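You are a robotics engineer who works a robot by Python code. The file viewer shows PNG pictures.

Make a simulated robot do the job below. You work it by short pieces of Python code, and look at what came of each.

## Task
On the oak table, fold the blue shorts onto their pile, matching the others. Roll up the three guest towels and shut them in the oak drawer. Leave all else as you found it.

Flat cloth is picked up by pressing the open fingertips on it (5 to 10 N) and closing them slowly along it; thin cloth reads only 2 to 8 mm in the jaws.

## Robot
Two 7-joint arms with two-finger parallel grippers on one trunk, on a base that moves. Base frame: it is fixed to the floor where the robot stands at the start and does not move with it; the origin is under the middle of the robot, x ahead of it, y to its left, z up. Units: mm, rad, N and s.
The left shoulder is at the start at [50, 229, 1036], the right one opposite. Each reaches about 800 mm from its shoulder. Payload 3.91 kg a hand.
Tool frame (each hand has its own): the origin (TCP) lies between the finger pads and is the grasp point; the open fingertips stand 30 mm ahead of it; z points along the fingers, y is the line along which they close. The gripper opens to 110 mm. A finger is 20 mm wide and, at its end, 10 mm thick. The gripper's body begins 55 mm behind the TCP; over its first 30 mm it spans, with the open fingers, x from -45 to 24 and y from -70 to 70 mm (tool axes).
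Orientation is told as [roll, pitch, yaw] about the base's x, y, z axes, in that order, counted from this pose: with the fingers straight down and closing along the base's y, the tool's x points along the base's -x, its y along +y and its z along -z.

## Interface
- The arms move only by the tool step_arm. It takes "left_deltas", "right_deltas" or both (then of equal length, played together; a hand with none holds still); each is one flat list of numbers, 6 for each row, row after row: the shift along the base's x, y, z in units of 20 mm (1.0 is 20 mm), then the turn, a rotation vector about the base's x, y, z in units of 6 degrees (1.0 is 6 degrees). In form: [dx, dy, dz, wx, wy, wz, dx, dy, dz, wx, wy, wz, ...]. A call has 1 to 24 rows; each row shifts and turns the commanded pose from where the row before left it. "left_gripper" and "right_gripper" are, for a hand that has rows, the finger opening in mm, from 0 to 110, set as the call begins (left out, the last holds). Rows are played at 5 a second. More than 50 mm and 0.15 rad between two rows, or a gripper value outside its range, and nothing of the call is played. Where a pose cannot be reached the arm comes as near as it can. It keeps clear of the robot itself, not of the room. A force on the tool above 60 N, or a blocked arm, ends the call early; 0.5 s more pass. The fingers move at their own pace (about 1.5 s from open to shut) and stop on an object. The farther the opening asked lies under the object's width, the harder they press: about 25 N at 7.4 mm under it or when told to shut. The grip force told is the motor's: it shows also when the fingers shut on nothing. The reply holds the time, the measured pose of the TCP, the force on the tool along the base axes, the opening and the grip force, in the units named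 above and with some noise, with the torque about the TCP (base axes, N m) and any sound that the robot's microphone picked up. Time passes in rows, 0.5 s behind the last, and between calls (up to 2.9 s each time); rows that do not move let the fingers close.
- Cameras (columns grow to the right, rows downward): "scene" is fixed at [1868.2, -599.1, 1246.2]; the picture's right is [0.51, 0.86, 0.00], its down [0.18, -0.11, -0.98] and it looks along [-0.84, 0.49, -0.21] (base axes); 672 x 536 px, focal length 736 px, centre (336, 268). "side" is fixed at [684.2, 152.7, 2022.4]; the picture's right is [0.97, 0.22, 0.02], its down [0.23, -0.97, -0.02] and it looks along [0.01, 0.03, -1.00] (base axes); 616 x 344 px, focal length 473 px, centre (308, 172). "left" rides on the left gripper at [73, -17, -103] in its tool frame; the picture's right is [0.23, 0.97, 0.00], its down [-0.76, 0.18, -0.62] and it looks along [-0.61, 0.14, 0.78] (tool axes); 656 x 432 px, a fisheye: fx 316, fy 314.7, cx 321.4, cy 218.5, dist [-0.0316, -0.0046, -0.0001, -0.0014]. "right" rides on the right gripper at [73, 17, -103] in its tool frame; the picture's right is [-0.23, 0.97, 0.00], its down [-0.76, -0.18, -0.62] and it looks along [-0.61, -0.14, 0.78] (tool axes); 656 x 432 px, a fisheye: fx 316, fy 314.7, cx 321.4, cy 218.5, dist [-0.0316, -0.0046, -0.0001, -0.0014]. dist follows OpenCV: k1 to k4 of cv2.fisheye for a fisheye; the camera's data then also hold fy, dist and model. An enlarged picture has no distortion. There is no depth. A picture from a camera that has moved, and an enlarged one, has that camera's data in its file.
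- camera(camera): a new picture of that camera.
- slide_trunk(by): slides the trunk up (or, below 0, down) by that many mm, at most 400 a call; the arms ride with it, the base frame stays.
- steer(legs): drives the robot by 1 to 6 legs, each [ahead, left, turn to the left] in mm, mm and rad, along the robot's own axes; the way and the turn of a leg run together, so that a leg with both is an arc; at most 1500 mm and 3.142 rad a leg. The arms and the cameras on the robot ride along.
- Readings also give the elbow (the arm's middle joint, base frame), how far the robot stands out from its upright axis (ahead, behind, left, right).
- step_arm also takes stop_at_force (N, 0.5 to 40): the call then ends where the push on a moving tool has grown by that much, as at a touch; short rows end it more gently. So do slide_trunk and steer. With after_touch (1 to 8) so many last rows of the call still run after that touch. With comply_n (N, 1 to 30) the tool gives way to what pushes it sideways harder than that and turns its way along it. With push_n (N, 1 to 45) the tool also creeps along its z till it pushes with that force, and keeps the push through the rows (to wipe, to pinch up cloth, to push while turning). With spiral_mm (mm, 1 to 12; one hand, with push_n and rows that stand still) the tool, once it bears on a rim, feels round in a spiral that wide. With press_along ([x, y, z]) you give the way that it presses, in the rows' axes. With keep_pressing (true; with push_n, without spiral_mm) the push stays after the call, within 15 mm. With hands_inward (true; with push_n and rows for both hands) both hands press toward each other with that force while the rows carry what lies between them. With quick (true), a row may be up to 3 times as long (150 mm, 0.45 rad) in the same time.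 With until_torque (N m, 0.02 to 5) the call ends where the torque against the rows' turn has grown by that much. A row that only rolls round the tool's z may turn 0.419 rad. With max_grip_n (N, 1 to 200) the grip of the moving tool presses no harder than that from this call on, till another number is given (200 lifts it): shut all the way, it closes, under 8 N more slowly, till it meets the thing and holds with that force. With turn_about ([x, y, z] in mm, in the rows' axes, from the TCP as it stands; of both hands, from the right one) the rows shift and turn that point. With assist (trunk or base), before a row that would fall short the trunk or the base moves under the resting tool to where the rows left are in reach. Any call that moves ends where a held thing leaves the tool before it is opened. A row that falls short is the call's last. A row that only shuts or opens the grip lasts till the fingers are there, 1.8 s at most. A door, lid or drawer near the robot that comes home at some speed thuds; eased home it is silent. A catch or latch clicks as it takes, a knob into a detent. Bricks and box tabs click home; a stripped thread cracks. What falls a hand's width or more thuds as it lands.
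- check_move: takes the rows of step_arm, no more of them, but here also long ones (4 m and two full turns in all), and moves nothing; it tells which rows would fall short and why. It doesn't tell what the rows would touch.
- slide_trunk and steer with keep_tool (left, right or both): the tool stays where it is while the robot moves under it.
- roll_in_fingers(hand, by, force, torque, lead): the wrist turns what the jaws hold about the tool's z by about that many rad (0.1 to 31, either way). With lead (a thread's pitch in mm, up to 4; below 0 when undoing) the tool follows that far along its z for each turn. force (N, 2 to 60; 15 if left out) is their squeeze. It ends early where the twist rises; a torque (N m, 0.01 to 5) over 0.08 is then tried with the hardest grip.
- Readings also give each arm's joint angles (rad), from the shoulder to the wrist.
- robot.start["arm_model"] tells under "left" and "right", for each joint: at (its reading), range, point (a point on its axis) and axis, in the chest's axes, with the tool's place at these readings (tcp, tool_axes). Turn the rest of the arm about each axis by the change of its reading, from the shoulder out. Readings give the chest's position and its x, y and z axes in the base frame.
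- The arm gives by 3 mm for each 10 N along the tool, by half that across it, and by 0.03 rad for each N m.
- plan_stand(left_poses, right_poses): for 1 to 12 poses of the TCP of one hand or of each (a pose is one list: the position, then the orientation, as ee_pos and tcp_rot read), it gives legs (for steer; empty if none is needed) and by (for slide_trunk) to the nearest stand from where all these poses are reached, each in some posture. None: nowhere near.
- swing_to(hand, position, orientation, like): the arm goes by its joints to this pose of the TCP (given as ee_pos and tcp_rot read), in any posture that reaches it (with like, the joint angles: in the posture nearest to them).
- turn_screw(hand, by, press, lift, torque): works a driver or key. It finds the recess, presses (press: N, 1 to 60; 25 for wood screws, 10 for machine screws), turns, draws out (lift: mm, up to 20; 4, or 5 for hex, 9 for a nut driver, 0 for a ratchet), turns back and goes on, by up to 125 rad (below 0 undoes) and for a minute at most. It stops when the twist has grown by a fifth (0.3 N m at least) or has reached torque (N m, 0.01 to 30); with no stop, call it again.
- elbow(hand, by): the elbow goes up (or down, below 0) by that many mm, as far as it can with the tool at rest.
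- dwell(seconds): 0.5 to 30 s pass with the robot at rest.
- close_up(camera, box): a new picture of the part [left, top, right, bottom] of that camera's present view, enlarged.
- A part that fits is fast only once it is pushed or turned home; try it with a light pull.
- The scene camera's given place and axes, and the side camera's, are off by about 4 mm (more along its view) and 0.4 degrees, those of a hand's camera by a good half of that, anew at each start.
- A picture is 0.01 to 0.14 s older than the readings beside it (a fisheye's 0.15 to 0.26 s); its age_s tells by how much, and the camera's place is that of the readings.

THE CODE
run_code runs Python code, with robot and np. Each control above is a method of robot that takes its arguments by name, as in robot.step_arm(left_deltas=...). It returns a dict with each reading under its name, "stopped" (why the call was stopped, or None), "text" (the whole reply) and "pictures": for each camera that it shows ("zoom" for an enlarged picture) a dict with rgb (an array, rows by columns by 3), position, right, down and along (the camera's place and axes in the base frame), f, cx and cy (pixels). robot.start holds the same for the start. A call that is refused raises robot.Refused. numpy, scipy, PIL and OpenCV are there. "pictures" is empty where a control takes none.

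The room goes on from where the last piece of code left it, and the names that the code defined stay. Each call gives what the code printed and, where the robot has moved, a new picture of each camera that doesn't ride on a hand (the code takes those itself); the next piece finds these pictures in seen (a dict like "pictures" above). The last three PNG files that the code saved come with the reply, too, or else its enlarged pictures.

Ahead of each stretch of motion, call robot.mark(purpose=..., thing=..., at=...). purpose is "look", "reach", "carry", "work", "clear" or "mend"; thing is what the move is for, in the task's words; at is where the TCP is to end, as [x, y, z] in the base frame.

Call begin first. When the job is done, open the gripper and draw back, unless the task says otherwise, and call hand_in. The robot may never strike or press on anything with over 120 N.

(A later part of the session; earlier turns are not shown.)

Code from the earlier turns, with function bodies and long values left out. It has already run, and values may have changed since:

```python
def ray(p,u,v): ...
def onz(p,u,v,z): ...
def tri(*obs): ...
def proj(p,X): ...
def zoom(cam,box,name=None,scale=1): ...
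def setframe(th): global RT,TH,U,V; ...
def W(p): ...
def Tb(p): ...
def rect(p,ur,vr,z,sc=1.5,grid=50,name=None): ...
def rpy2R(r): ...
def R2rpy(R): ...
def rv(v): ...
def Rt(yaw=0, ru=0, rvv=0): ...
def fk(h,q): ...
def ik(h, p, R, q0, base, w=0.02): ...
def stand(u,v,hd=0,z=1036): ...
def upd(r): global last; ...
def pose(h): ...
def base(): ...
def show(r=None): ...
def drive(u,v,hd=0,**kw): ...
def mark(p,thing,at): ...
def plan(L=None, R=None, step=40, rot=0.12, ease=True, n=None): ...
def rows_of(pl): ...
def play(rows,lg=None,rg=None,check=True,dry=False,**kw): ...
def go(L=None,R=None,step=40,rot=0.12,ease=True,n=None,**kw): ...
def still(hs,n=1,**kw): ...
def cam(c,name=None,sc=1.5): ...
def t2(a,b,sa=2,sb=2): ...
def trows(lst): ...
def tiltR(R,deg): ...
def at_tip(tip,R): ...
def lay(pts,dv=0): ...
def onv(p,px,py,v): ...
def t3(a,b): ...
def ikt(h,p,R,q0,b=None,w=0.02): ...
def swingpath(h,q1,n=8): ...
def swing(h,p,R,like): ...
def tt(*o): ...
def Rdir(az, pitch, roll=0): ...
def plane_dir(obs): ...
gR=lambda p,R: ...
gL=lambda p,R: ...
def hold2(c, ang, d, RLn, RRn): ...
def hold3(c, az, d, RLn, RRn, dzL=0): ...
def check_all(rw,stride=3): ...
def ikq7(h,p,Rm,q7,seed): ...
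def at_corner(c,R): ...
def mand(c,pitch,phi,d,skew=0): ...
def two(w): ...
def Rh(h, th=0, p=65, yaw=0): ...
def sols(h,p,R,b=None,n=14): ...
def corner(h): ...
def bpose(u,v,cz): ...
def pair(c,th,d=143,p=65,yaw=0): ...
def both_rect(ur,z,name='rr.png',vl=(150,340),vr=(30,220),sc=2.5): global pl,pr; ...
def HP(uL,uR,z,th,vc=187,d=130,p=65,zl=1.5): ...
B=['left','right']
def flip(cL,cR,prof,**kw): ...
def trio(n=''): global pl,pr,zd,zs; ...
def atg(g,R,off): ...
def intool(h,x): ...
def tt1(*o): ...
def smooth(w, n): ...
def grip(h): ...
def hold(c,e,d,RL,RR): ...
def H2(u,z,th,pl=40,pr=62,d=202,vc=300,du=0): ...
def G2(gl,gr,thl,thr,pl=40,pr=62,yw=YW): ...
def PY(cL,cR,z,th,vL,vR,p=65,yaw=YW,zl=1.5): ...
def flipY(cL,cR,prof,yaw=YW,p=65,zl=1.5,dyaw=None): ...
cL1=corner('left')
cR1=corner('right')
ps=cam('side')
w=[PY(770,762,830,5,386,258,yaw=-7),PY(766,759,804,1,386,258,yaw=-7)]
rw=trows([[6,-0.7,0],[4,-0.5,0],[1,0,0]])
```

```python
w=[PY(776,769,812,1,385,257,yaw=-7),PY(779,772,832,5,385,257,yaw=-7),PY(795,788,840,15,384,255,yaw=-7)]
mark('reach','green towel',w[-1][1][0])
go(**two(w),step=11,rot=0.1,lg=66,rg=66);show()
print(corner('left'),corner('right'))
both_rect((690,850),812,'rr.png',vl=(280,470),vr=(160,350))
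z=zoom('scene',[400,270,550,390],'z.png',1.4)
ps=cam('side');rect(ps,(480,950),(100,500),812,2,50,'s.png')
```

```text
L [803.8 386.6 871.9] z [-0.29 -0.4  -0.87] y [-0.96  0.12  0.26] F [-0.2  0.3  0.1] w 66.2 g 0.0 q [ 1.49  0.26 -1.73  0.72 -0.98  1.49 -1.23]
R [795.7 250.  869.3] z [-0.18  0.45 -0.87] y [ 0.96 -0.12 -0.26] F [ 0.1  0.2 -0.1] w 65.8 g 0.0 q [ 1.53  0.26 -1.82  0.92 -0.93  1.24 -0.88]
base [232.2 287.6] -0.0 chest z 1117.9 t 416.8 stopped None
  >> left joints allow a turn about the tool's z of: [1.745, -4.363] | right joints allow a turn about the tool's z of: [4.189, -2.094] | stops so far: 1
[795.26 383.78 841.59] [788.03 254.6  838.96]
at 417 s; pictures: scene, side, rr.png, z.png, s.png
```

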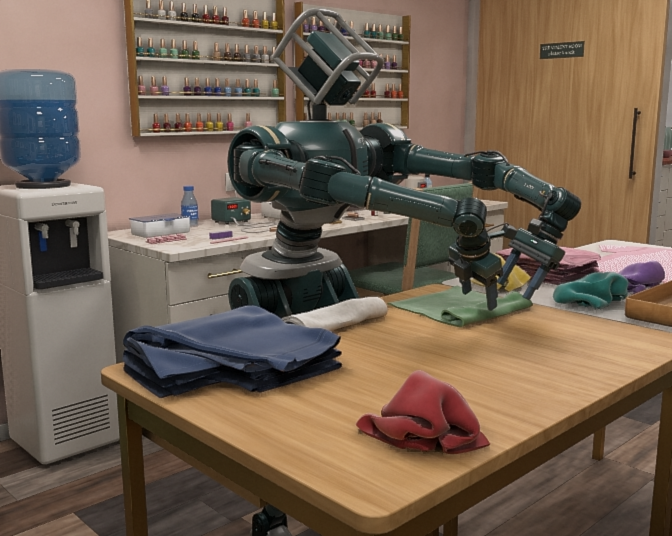

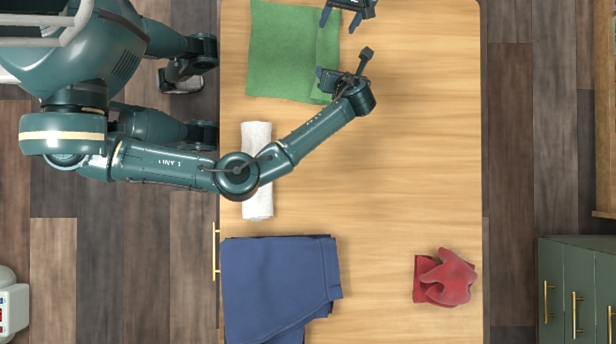

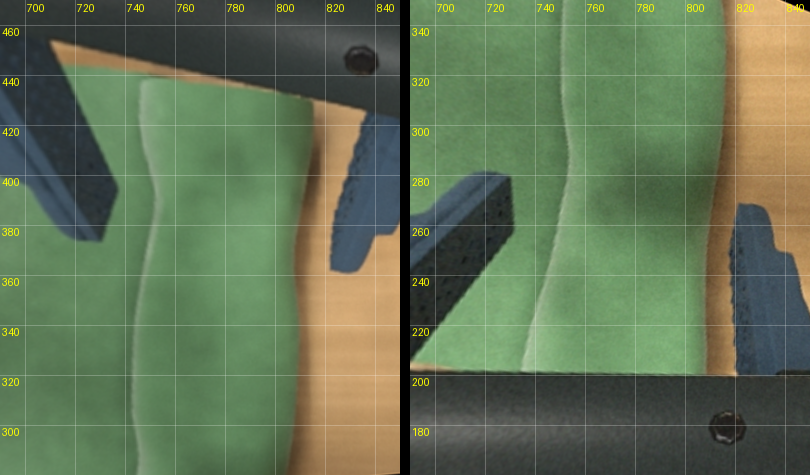

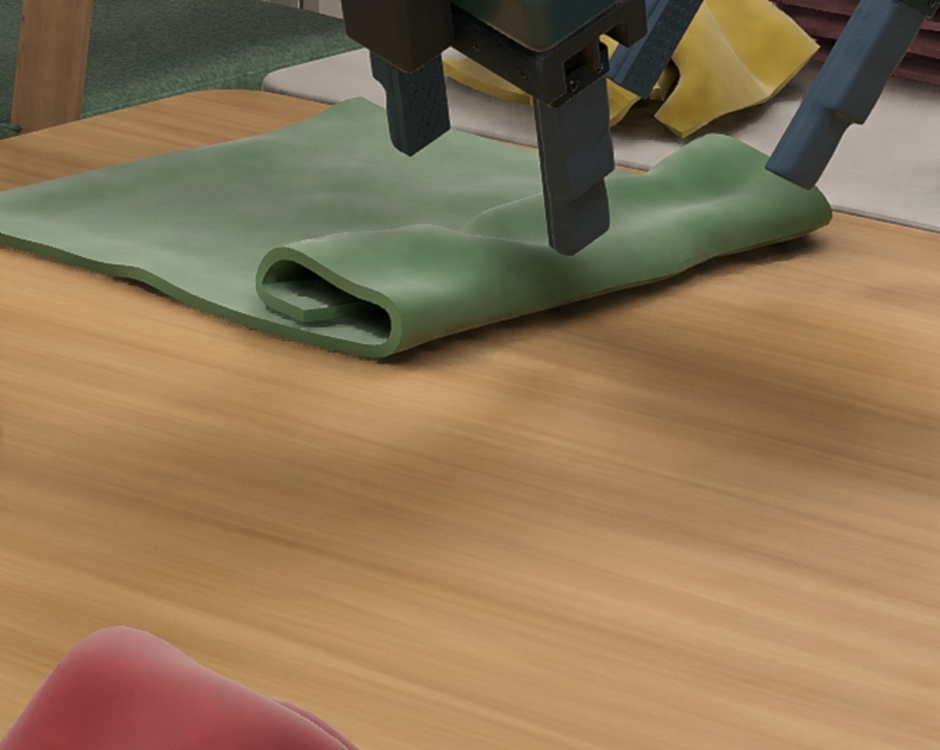

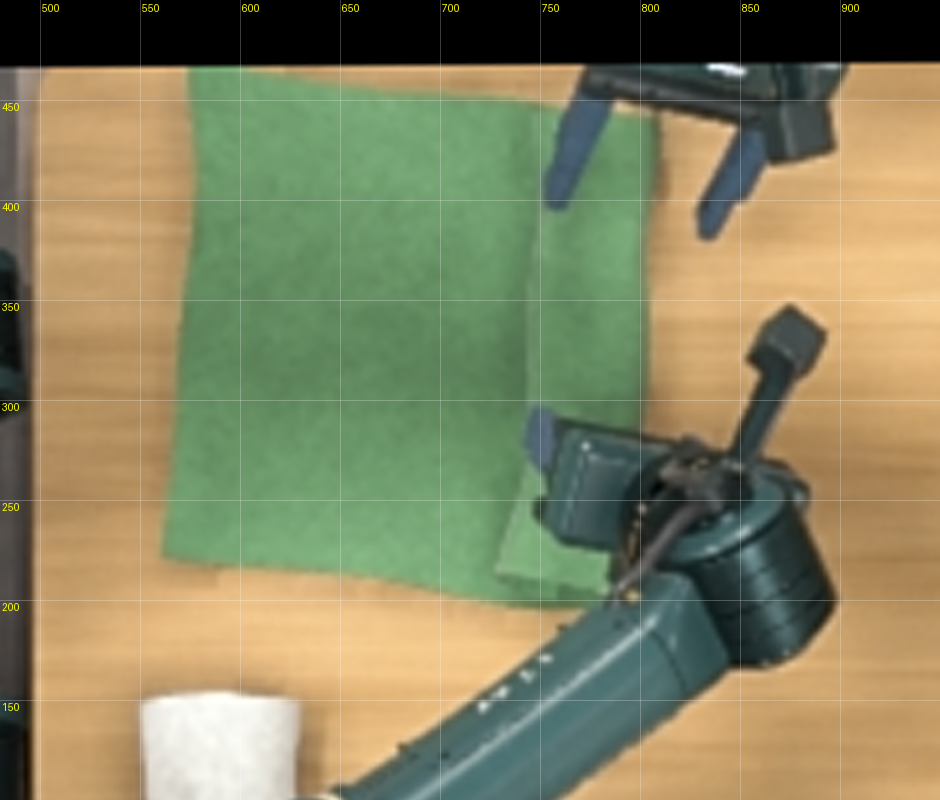

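```python
w=[PY(796,796,810,17,384,254,yaw=-4)]
mark('reach','green towel',w[0][1][0])
go(**two(w),step=9,lg=45,rg=45,stop_at_force=5);show()
still(B,2,push_n=3.5,press_along=[0,0,-1])
print(corner('left').round(1),corner('right').round(1))
still(B,4,lg=0,rg=0,push_n=3.5,press_along=[0,0,-1]);show()
print(corner('left').round(1),corner('right').round(1))
both_rect((700,860),812,'rr.png',vl=(280,470),vr=(160,350))
z=zoom('scene',[400,270,550,390],'z.png',1.4)
```

```text
L [805.3 386.7 840.4] z [-0.29 -0.39 -0.87] y [-0.95  0.07  0.29] F [ 0.3 -0.1  0. ] w 45.3 g 0.0 q [ 1.43  0.2  -1.74  0.62 -0.99  1.48 -1.24]
R [804.6 249.8 840.5] z [-0.23  0.43 -0.87] y [ 0.95 -0.07 -0.29] F [-0.  -0.1  0.4] w 44.6 g 0.1 q [ 1.45  0.14 -1.8   0.68 -0.92  1.34 -1.03]
base [232.2 287.6] -0.0 chest z 1117.9 t 418.8 stopped None
  >> left joints allow a turn about the tool's z of: [1.745, -4.363] | right joints allow a turn about the tool's z of: [4.189, -1.92] | stops so far: 1
[796.6 384.8 808. ] [796.4 253.7 807.1]
L [806.6 387.3 838.6] z [-0.3  -0.4  -0.86] y [-0.95  0.07  0.3 ] F [ 0.9 -1.1  3.4] w 4.1 g 24.8 q [ 1.42  0.19 -1.74  0.58 -0.98  1.49 -1.26]
R [805.4 249.6 835.1] z [-0.23  0.44 -0.87] y [ 0.95 -0.07 -0.29] F [0.8 0.3 3.1] w 5.8 g 25.1 q [ 1.44  0.13 -1.8   0.66 -0.92  1.34 -1.04]
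base [232.2 287.6] -0.0 chest z 1117.9 t 422.1 stopped None
  >> left joints allow a turn about the tool's z of: [1.745, -4.363] | right joints allow a turn about the tool's z of: [4.189, -1.92] | stops so far: 1
[797.  384.3 808.6] [796.6 253.8 805. ]
at 422 s; pictures: scene, side, rr.png, z.png
```

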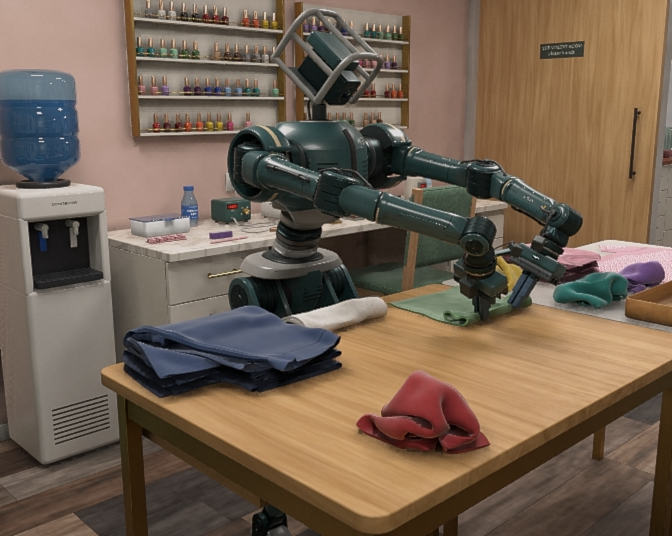

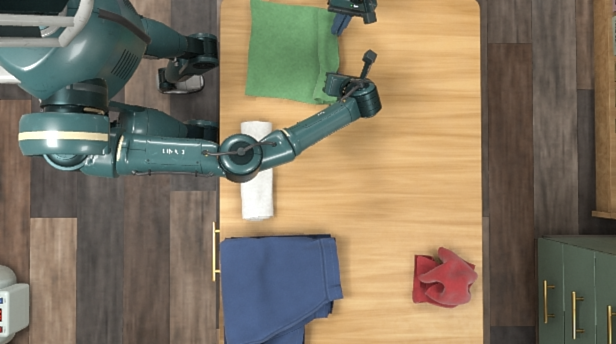

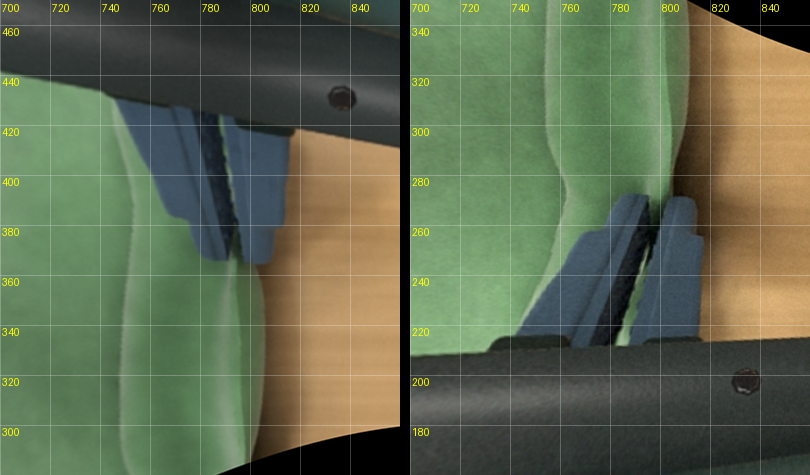

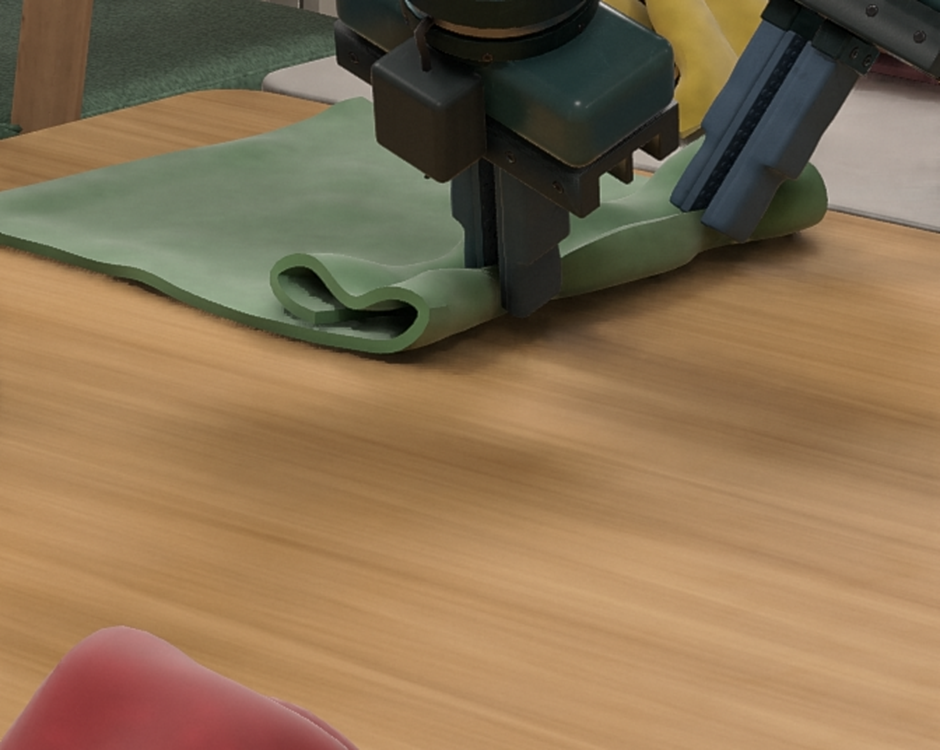

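```python
cL0=corner('left');cR0=corner('right')
w=flipY(cL0,cR0,[(9,820,8),(27,828,-8),(55,831,-22),(80,829,-30)],yaw=-4)
mark('work','green towel',w[-1][1][0])
go(**two(w),step=11,rot=0.1);show()
both_rect((640,800),812,'rr.png',vl=(280,470),vr=(160,350))
z=zoom('scene',[390,270,540,390],'z.png',1.4)
```

```text
L [700.9 394.3 855.5] z [ 0.42 -0.45 -0.79] y [-0.86  0.05 -0.5 ] F [ 0.5 -0.   0.3] w 3.9 g 25.4 q [ 1.55  0.83 -1.95  2.01 -2.17  0.64 -0.28]
R [700.4 257.2 855.4] z [ 0.48  0.39 -0.78] y [ 0.86 -0.06  0.5 ] F [ 2.   0.7 -0.5] w 4.8 g 24.5 q [ 1.7   0.52 -2.12  1.98 -2.39  0.7   0.31]
base [232.2 287.6] -0.0 chest z 1121.3 t 425.0 stopped None
  >> left joints allow a turn about the tool's z of: [3.491, -4.363] | right joints allow a turn about the tool's z of: [4.014, -4.014] | stops so far: 1
at 425 s; pictures: scene, side, rr.png, z.png
```

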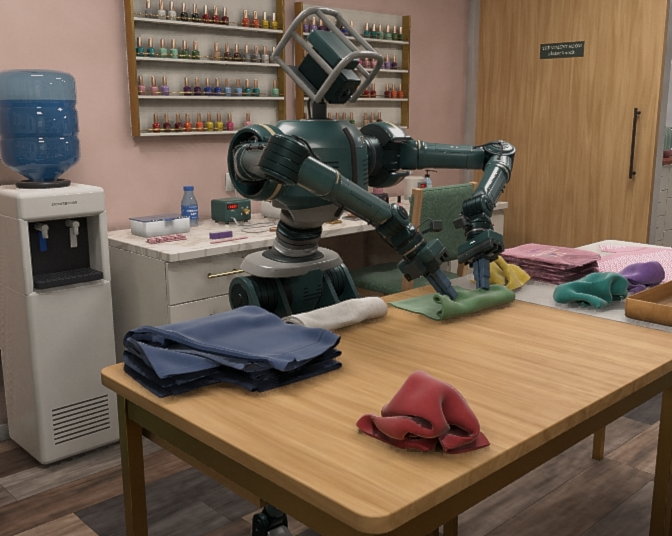

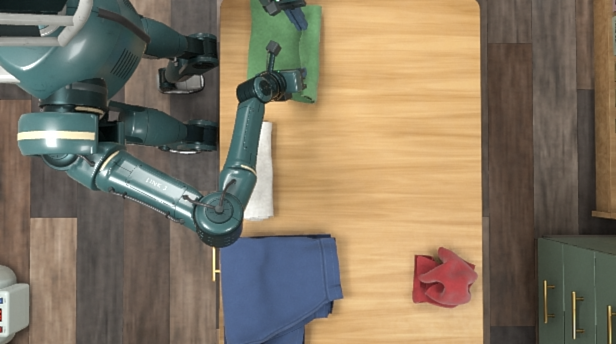

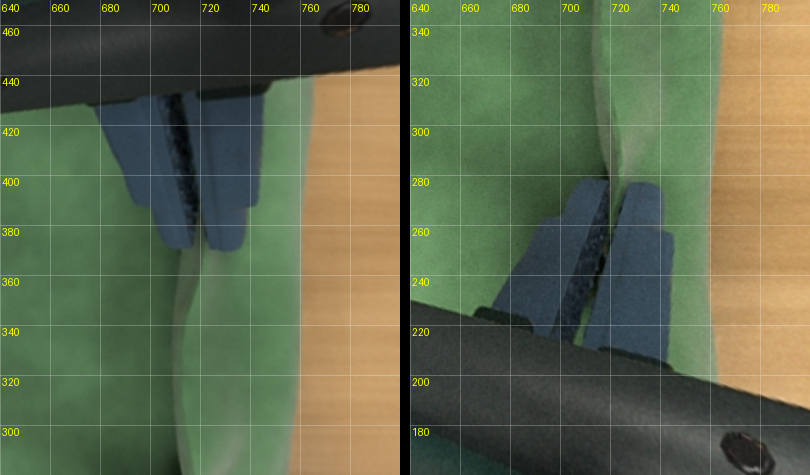

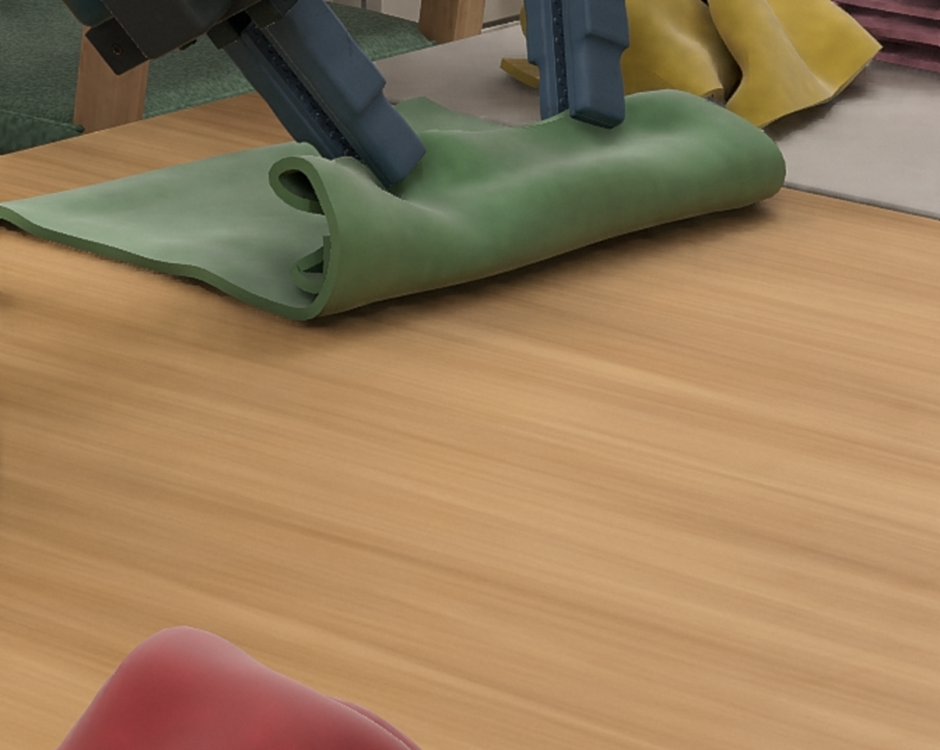

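```python
w=flipY(cL0,cR0,[(96,824,-32),(107,818,-33)],yaw=-4)
mark('work','green towel',w[-1][1][0])
go(**two(w),step=10,rot=0.1);show()
both_rect((620,780),812,'rr.png',vl=(280,470),vr=(160,350))
z=zoom('scene',[385,270,535,390],'z.png',1.4)
ps=cam('side');rect(ps,(480,950),(100,500),812,2,50,'s.png')
```

```text
L [673.5 396.5 845.3] z [ 0.46 -0.45 -0.76] y [-0.84  0.06 -0.54] F [ 0.4 -0.2  0.1] w 3.9 g 24.5 q [ 1.46  0.89 -1.92  2.12 -2.4   0.68 -0.16]
R [672.6 258.4 843.4] z [ 0.52  0.39 -0.76] y [ 0.84 -0.05  0.54] F [ 2.2  0.8 -0.3] w 4.8 g 24.8 q [ 1.62  0.54 -2.1   2.08 -2.58  0.83  0.41]
base [232.2 287.6] -0.0 chest z 1121.4 t 426.4 stopped None
  >> left joints allow a turn about the tool's z of: [3.665, -4.538] | right joints allow a turn about the tool's z of: [3.84, -4.014] | stops so far: 1
at 426 s; pictures: scene, side, rr.png, z.png, s.png
```

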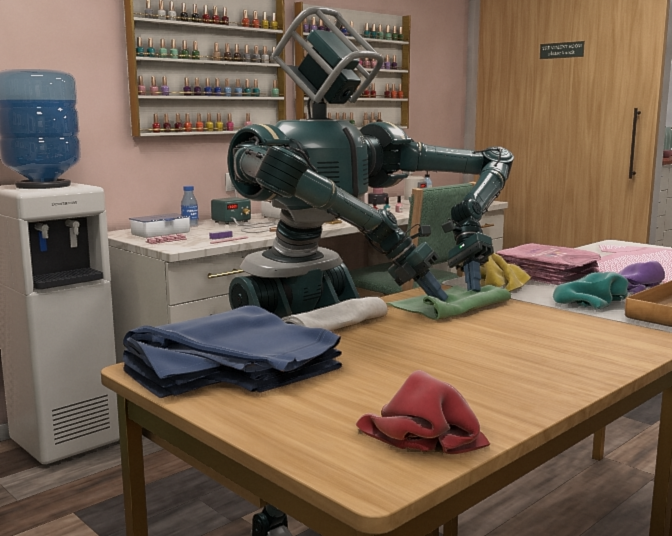

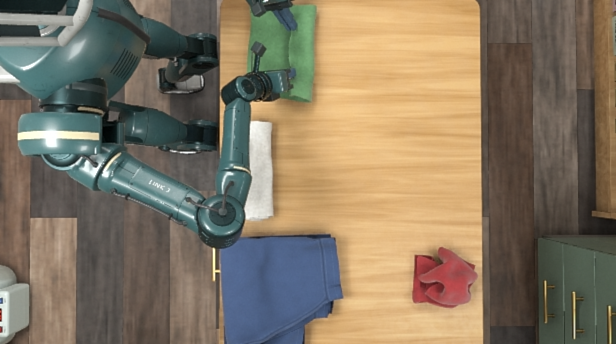

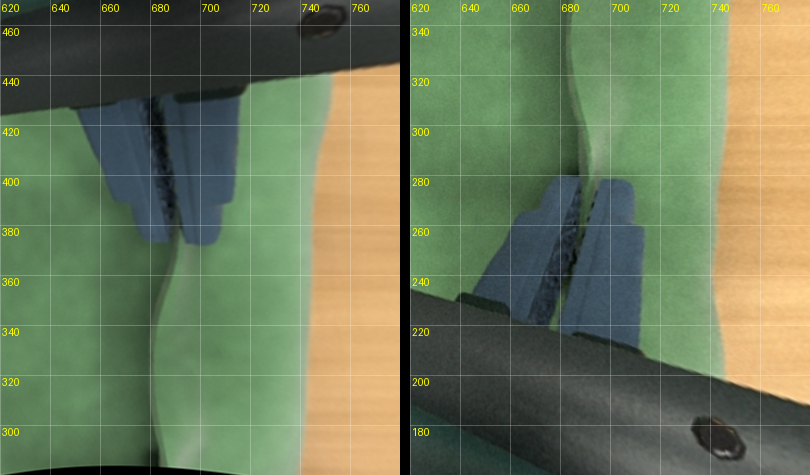

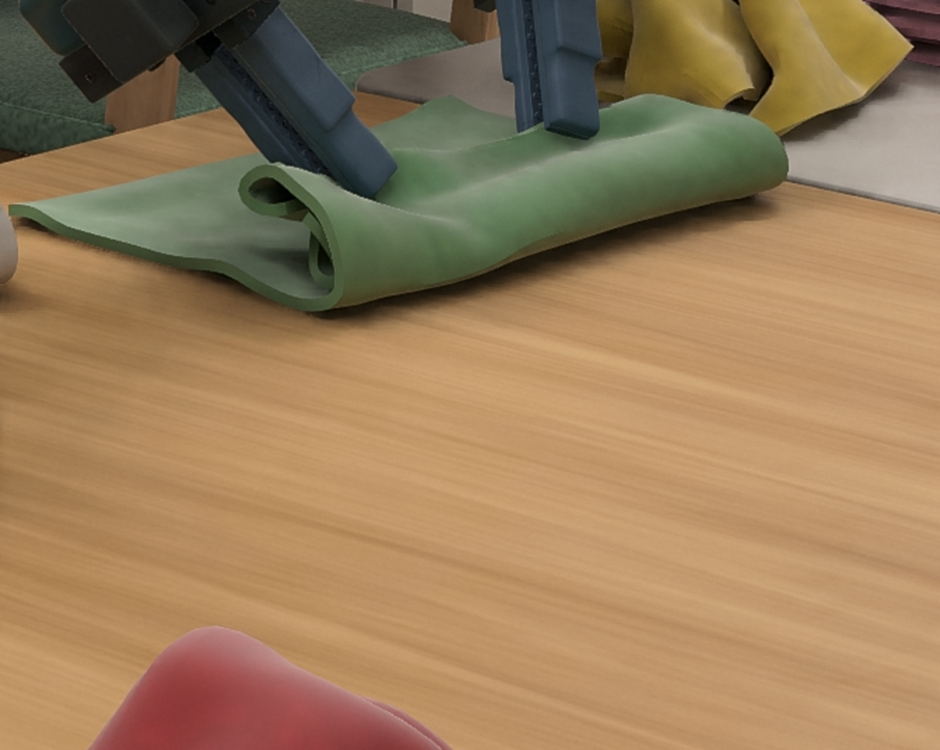

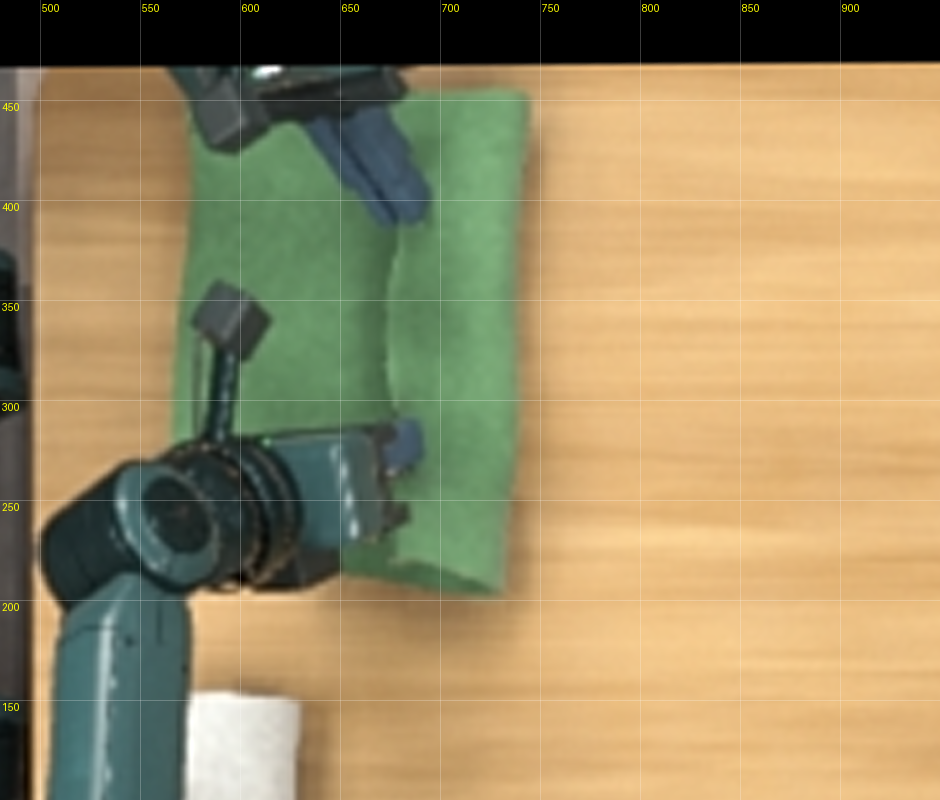

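```python
w=flipY(cL0,cR0,[(114,817,-33)],yaw=-4)
go(**two(w),step=10,rot=0.1)
cL1=corner('left');cR1=corner('right');print(cL1,cR1)
w=flipY(cL1,cR1,[(6,823,-32),(14,831,-28),(17,840,-20),(4,851,-6),(-26,851,10),(-46,845,19)],yaw=-3.5)
mark('reach','green towel',w[-1][1][0])
go(**two(w),step=14,rot=0.12,ease=False,lg=46,rg=46);show()
print(corner('left'),corner('right'))
both_rect((630,790),814,'rr.png',vl=(280,470),vr=(160,350))
z=zoom('scene',[385,270,535,390],'z.png',1.4)
ps=cam('side');rect(ps,(480,950),(100,500),812,2,50,'s.png')
```

```text
[683.71 392.48 819.34] [682.72 261.65 817.37]
L [739.  392.1 875.4] z [-0.32 -0.41 -0.85] y [-0.94  0.06  0.32] F [ 0.4 -0.2  0.2] w 46.0 g 0.0 q [ 1.54  0.48 -1.8   1.19 -0.95  1.35 -0.98]
R [738.5 254.1 875.1] z [-0.27  0.44 -0.86] y [ 0.94 -0.06 -0.33] F [-0.4 -0.2  0.7] w 45.8 g 0.1 q [ 1.58  0.35 -1.88  1.2  -0.88  1.19 -0.79]
base [232.2 287.6] -0.0 chest z 1120.3 t 429.6 stopped None
  >> left joints allow a turn about the tool's z of: [2.094, -4.363] | right joints allow a turn about the tool's z of: [4.189, -2.269] | stops so far: 1
[728.6  388.88 845.71] [728.53 258.34 845.39]
at 430 s; pictures: scene, side, rr.png, z.png, s.png
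```

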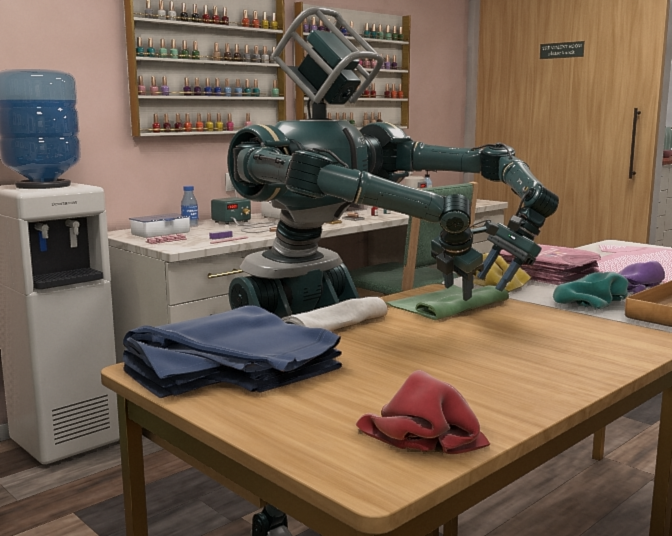

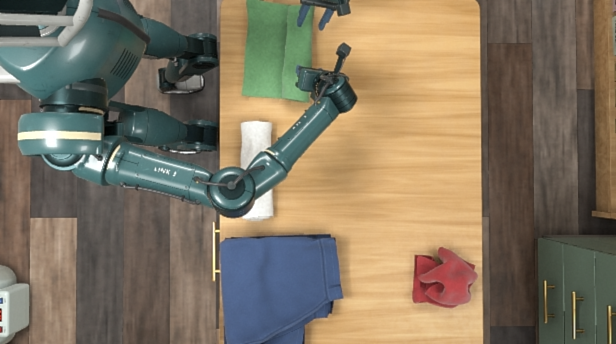

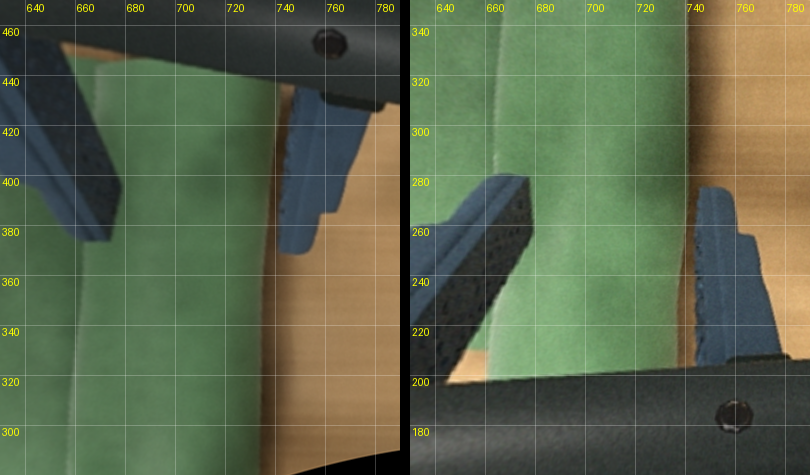

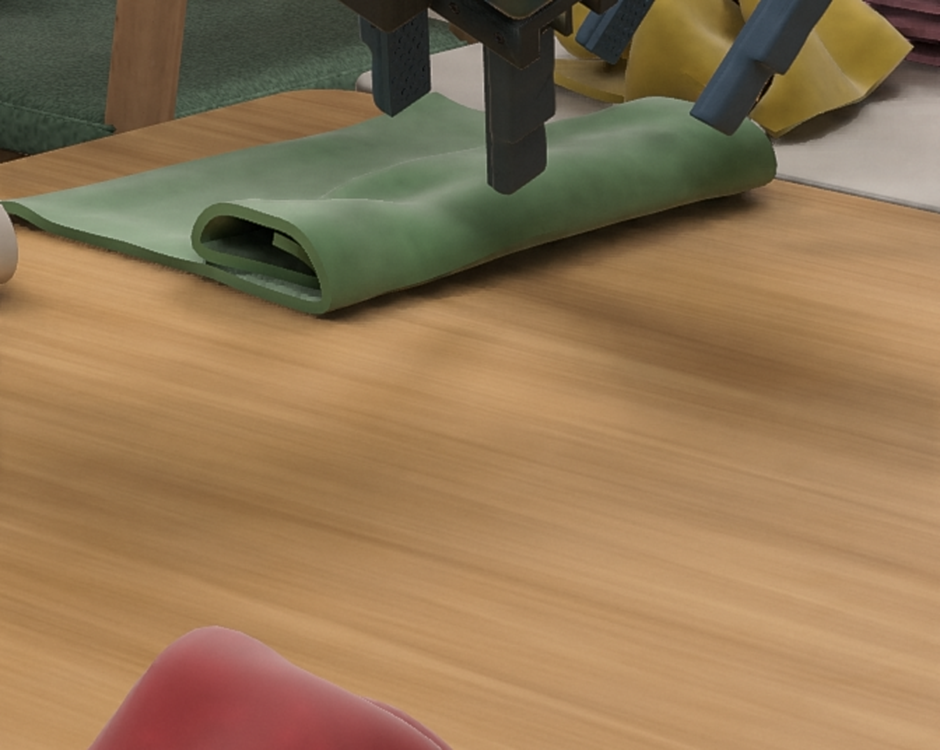

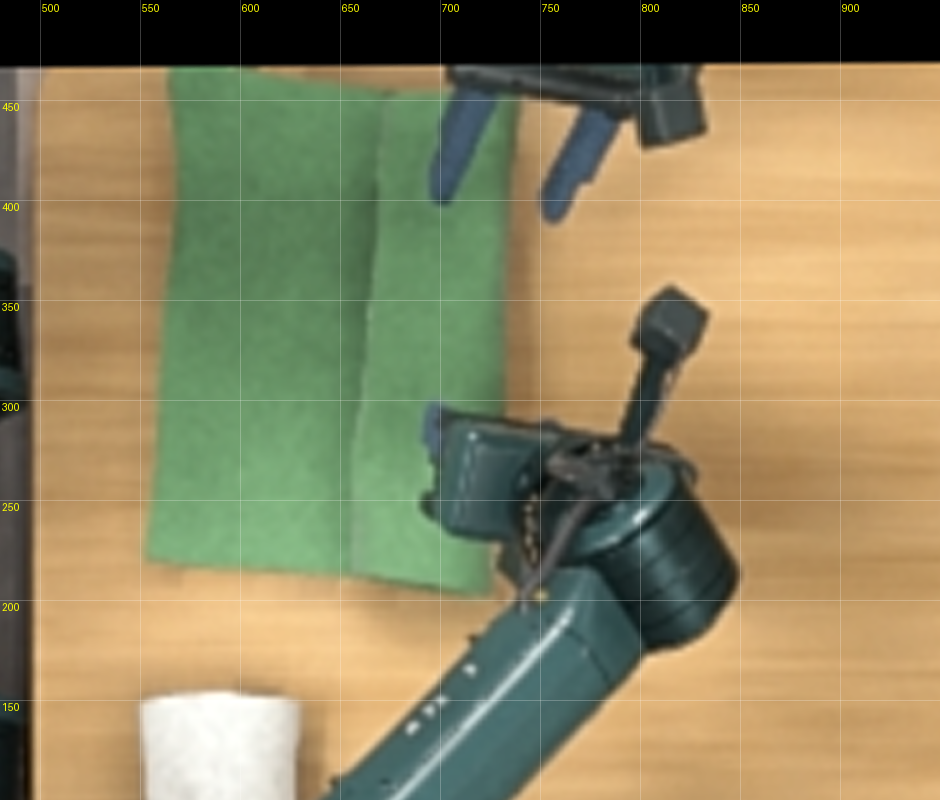

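```python
w=[PY(722,725,811,17,389,259,yaw=-3)]
mark('reach','green towel',w[0][1][0])
go(**two(w),step=10,stop_at_force=5);show()
still(B,2,push_n=3.5,press_along=[0,0,-1])
print(corner('left').round(1),corner('right').round(1))
still(B,4,lg=0,rg=0,push_n=3.5,press_along=[0,0,-1]);show()
print(corner('left').round(1),corner('right').round(1))
both_rect((630,790),814,'rr.png',vl=(280,470),vr=(160,350))
z=zoom('scene',[385,270,535,390],'z.png',1.4)
```

```text
L [731.5 392.1 843. ] z [-0.28 -0.4  -0.87] y [-0.96  0.04  0.29] F [ 0.2 -0.1  0.1] w 46.0 g 0.0 q [ 1.49  0.5  -1.82  1.25 -1.    1.25 -0.97]
R [733.8 254.9 840.7] z [-0.24  0.44 -0.87] y [ 0.96 -0.05 -0.29] F [0.4 0.3 0.1] w 45.8 g 0.2 q [ 1.54  0.35 -1.92  1.22 -0.91  1.1  -0.83]
base [232.2 287.6] -0.0 chest z 1120.7 t 431.5 stopped None
  >> left joints allow a turn about the tool's z of: [2.094, -4.363] | right joints allow a turn about the tool's z of: [4.189, -2.269] | stops so far: 1
[722.8 389.6 809.6] [725.1 258.9 807.4]
L [731.8 392.5 838.1] z [-0.28 -0.41 -0.87] y [-0.96  0.05  0.29] F [ 0.1 -0.8  3.8] w 9.0 g 22.1 q [ 1.48  0.5  -1.82  1.24 -1.01  1.24 -0.98]
R [734.1 255.7 837.6] z [-0.24  0.44 -0.86] y [ 0.95 -0.05 -0.29] F [0.9 1.4 3.7] w 6.9 g 15.4 q [ 1.53  0.35 -1.92  1.21 -0.91  1.09 -0.84]
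base [232.2 287.6] -0.0 chest z 1120.8 t 434.7 stopped None
  >> left joints allow a turn about the tool's z of: [2.094, -4.363] | right joints allow a turn about the tool's z of: [4.189, -2.269] | stops so far: 1
[722.6 389.5 808. ] [725.1 260.  807.6]
at 435 s; pictures: scene, side, rr.png, z.png
```

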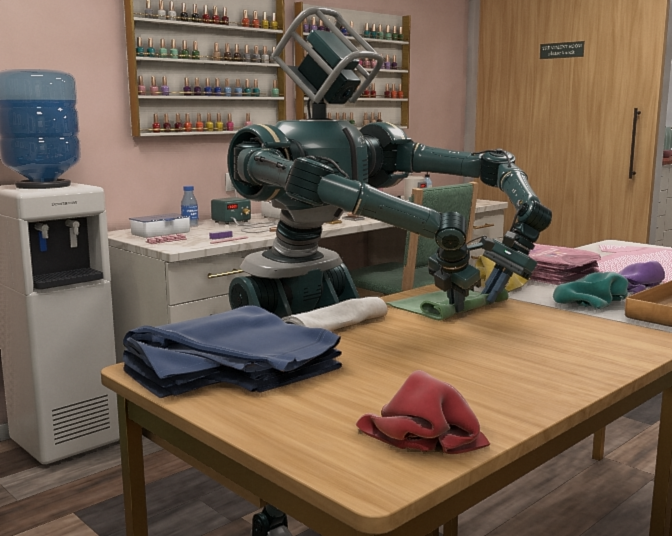

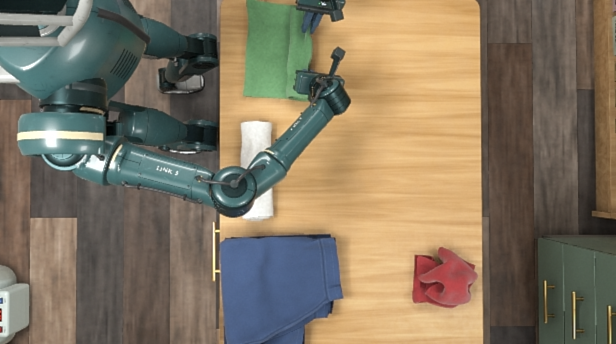

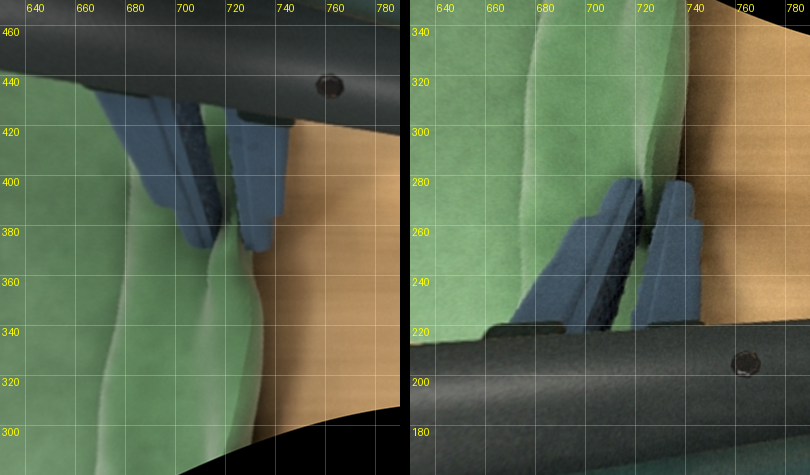

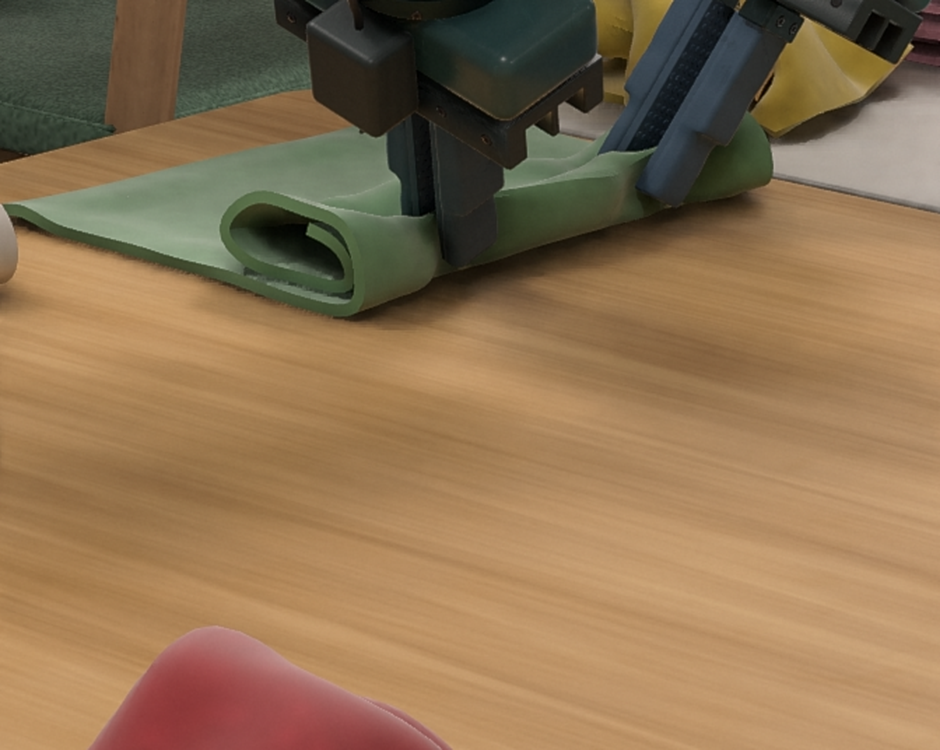

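```python
cL0=corner('left');cR0=corner('right')
w=flipY(cL0,cR0,[(9,821,9),(29,831,-5),(60,834,-18),(92,830,-26),(108,823,-28)],yaw=-3)
mark('work','green towel',w[-1][1][0])
go(**two(w),step=12,rot=0.1);show()
both_rect((550,710),814,'rr.png',vl=(280,470),vr=(160,350))
z=zoom('scene',[365,265,515,385],'z.png',1.4)
ps=cam('side');rect(ps,(450,900),(100,500),812,2,50,'s.png')
```

```text
L [600.7 399.3 851.1] z [ 0.41 -0.44 -0.8 ] y [-0.88  0.04 -0.47] F [ 0.5 -1.1  0. ] w 8.5 g 20.9 q [ 1.49  0.97 -1.99  2.35 -2.46  0.79  0.  ]
R [602.4 262.7 849.3] z [ 0.45  0.4  -0.8 ] y [ 0.88 -0.05  0.47] F [2.3 1.5 0.7] w 6.2 g 12.9 q [ 1.62  0.54 -2.1   2.27 -2.58  0.94  0.52]
base [232.2 287.6] -0.0 chest z 1121.5 t 438.0 stopped None
  >> left joints allow a turn about the tool's z of: [3.491, -4.363] | right joints allow a turn about the tool's z of: [3.84, -4.189] | stops so far: 1
at 438 s; pictures: scene, side, rr.png, z.png, s.png
```

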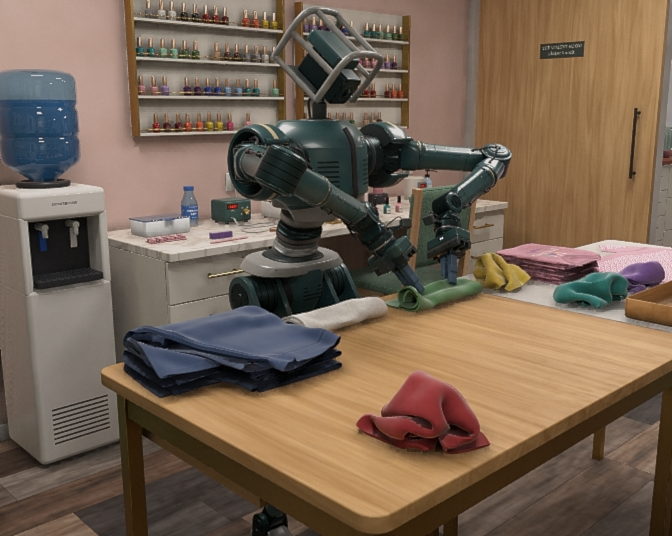

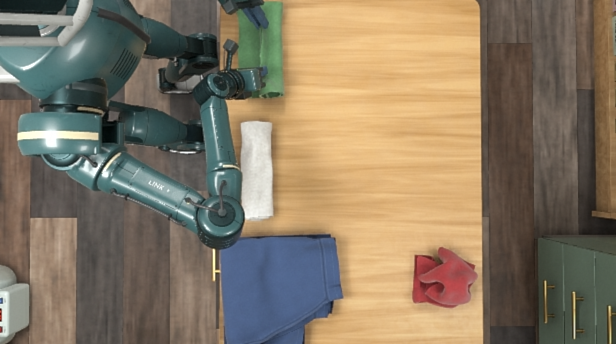

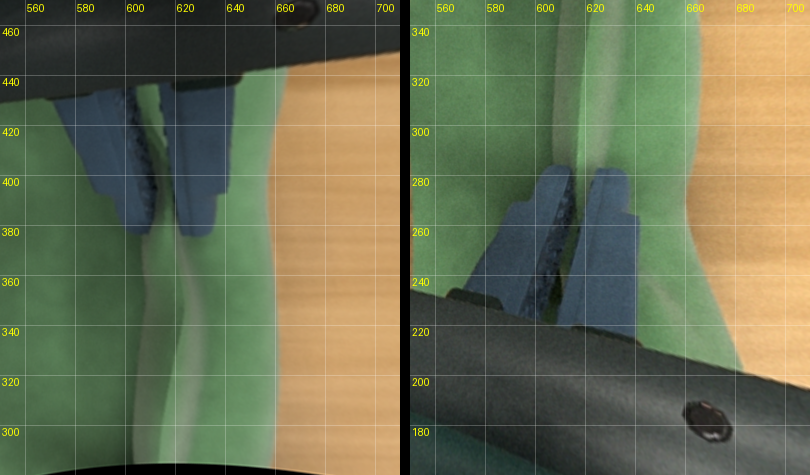

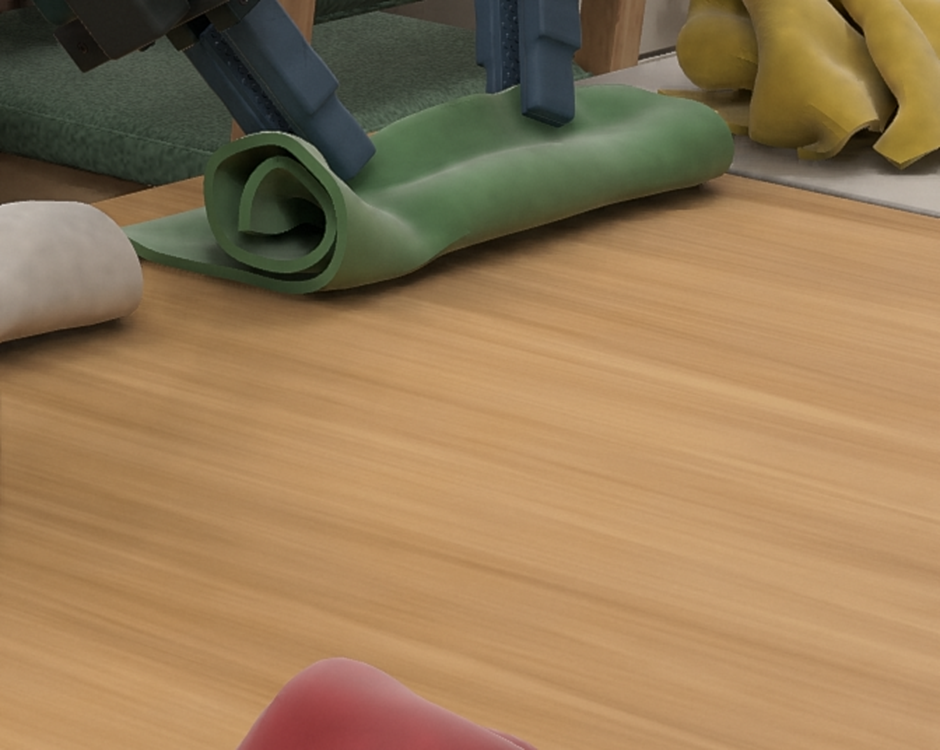

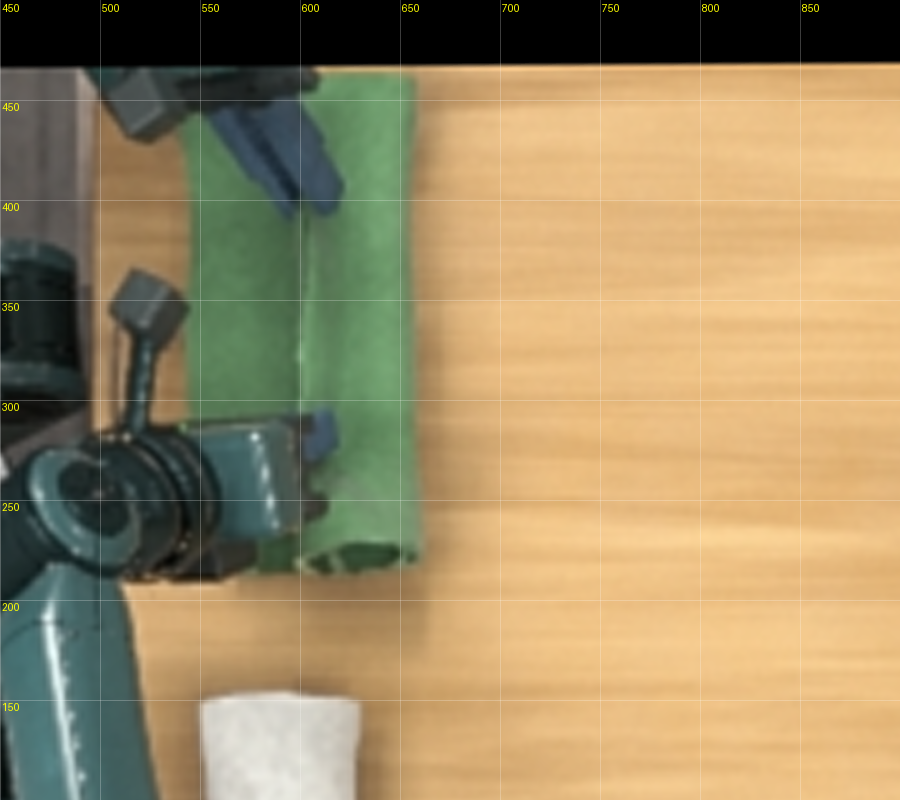

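```python
cL1=corner('left');cR1=corner('right');print(cL1,cR1)
w=flipY(cL1,cR1,[(6,828,-27),(14,836,-24),(17,846,-17),(6,857,-4),(-18,857,10),(-32,850,17)],yaw=-1.5)
mark('reach','green towel',w[-1][1][0])
go(**two(w),step=14,rot=0.12,ease=False,lg=48,rg=48);show()
print(corner('left'),corner('right'))
both_rect((550,710),815,'rr.png',vl=(280,470),vr=(160,350))
z=zoom('scene',[365,265,515,385],'z.png',1.4)
ps=cam('side');rect(ps,(450,900),(100,500),812,2,50,'s.png')
```

```text
[615.3  394.96 823.37] [617.39 265.46 821.58]
L [656.1 397.  881.2] z [-0.28 -0.42 -0.87] y [-0.96  0.03  0.29] F [-0.1  0.2 -0.4] w 47.6 g 0.1 q [ 1.65  0.7  -1.9   1.68 -1.    1.13 -0.76]
R [658.1 260.8 880.2] z [-0.26  0.43 -0.86] y [ 0.96 -0.01 -0.3 ] F [0.5 0.1 0. ] w 47.8 g 0.0 q [ 1.66  0.49 -1.93  1.62 -0.98  1.02 -0.6 ]
base [232.2 287.6] -0.0 chest z 1117.8 t 440.1 stopped None
  >> left joints allow a turn about the tool's z of: [2.269, -4.189] | right joints allow a turn about the tool's z of: [4.014, -2.443] | stops so far: 1
[646.72 393.64 851.18] [648.91 264.69 850.21]
at 440 s; pictures: scene, side, rr.png, z.png, s.png
```

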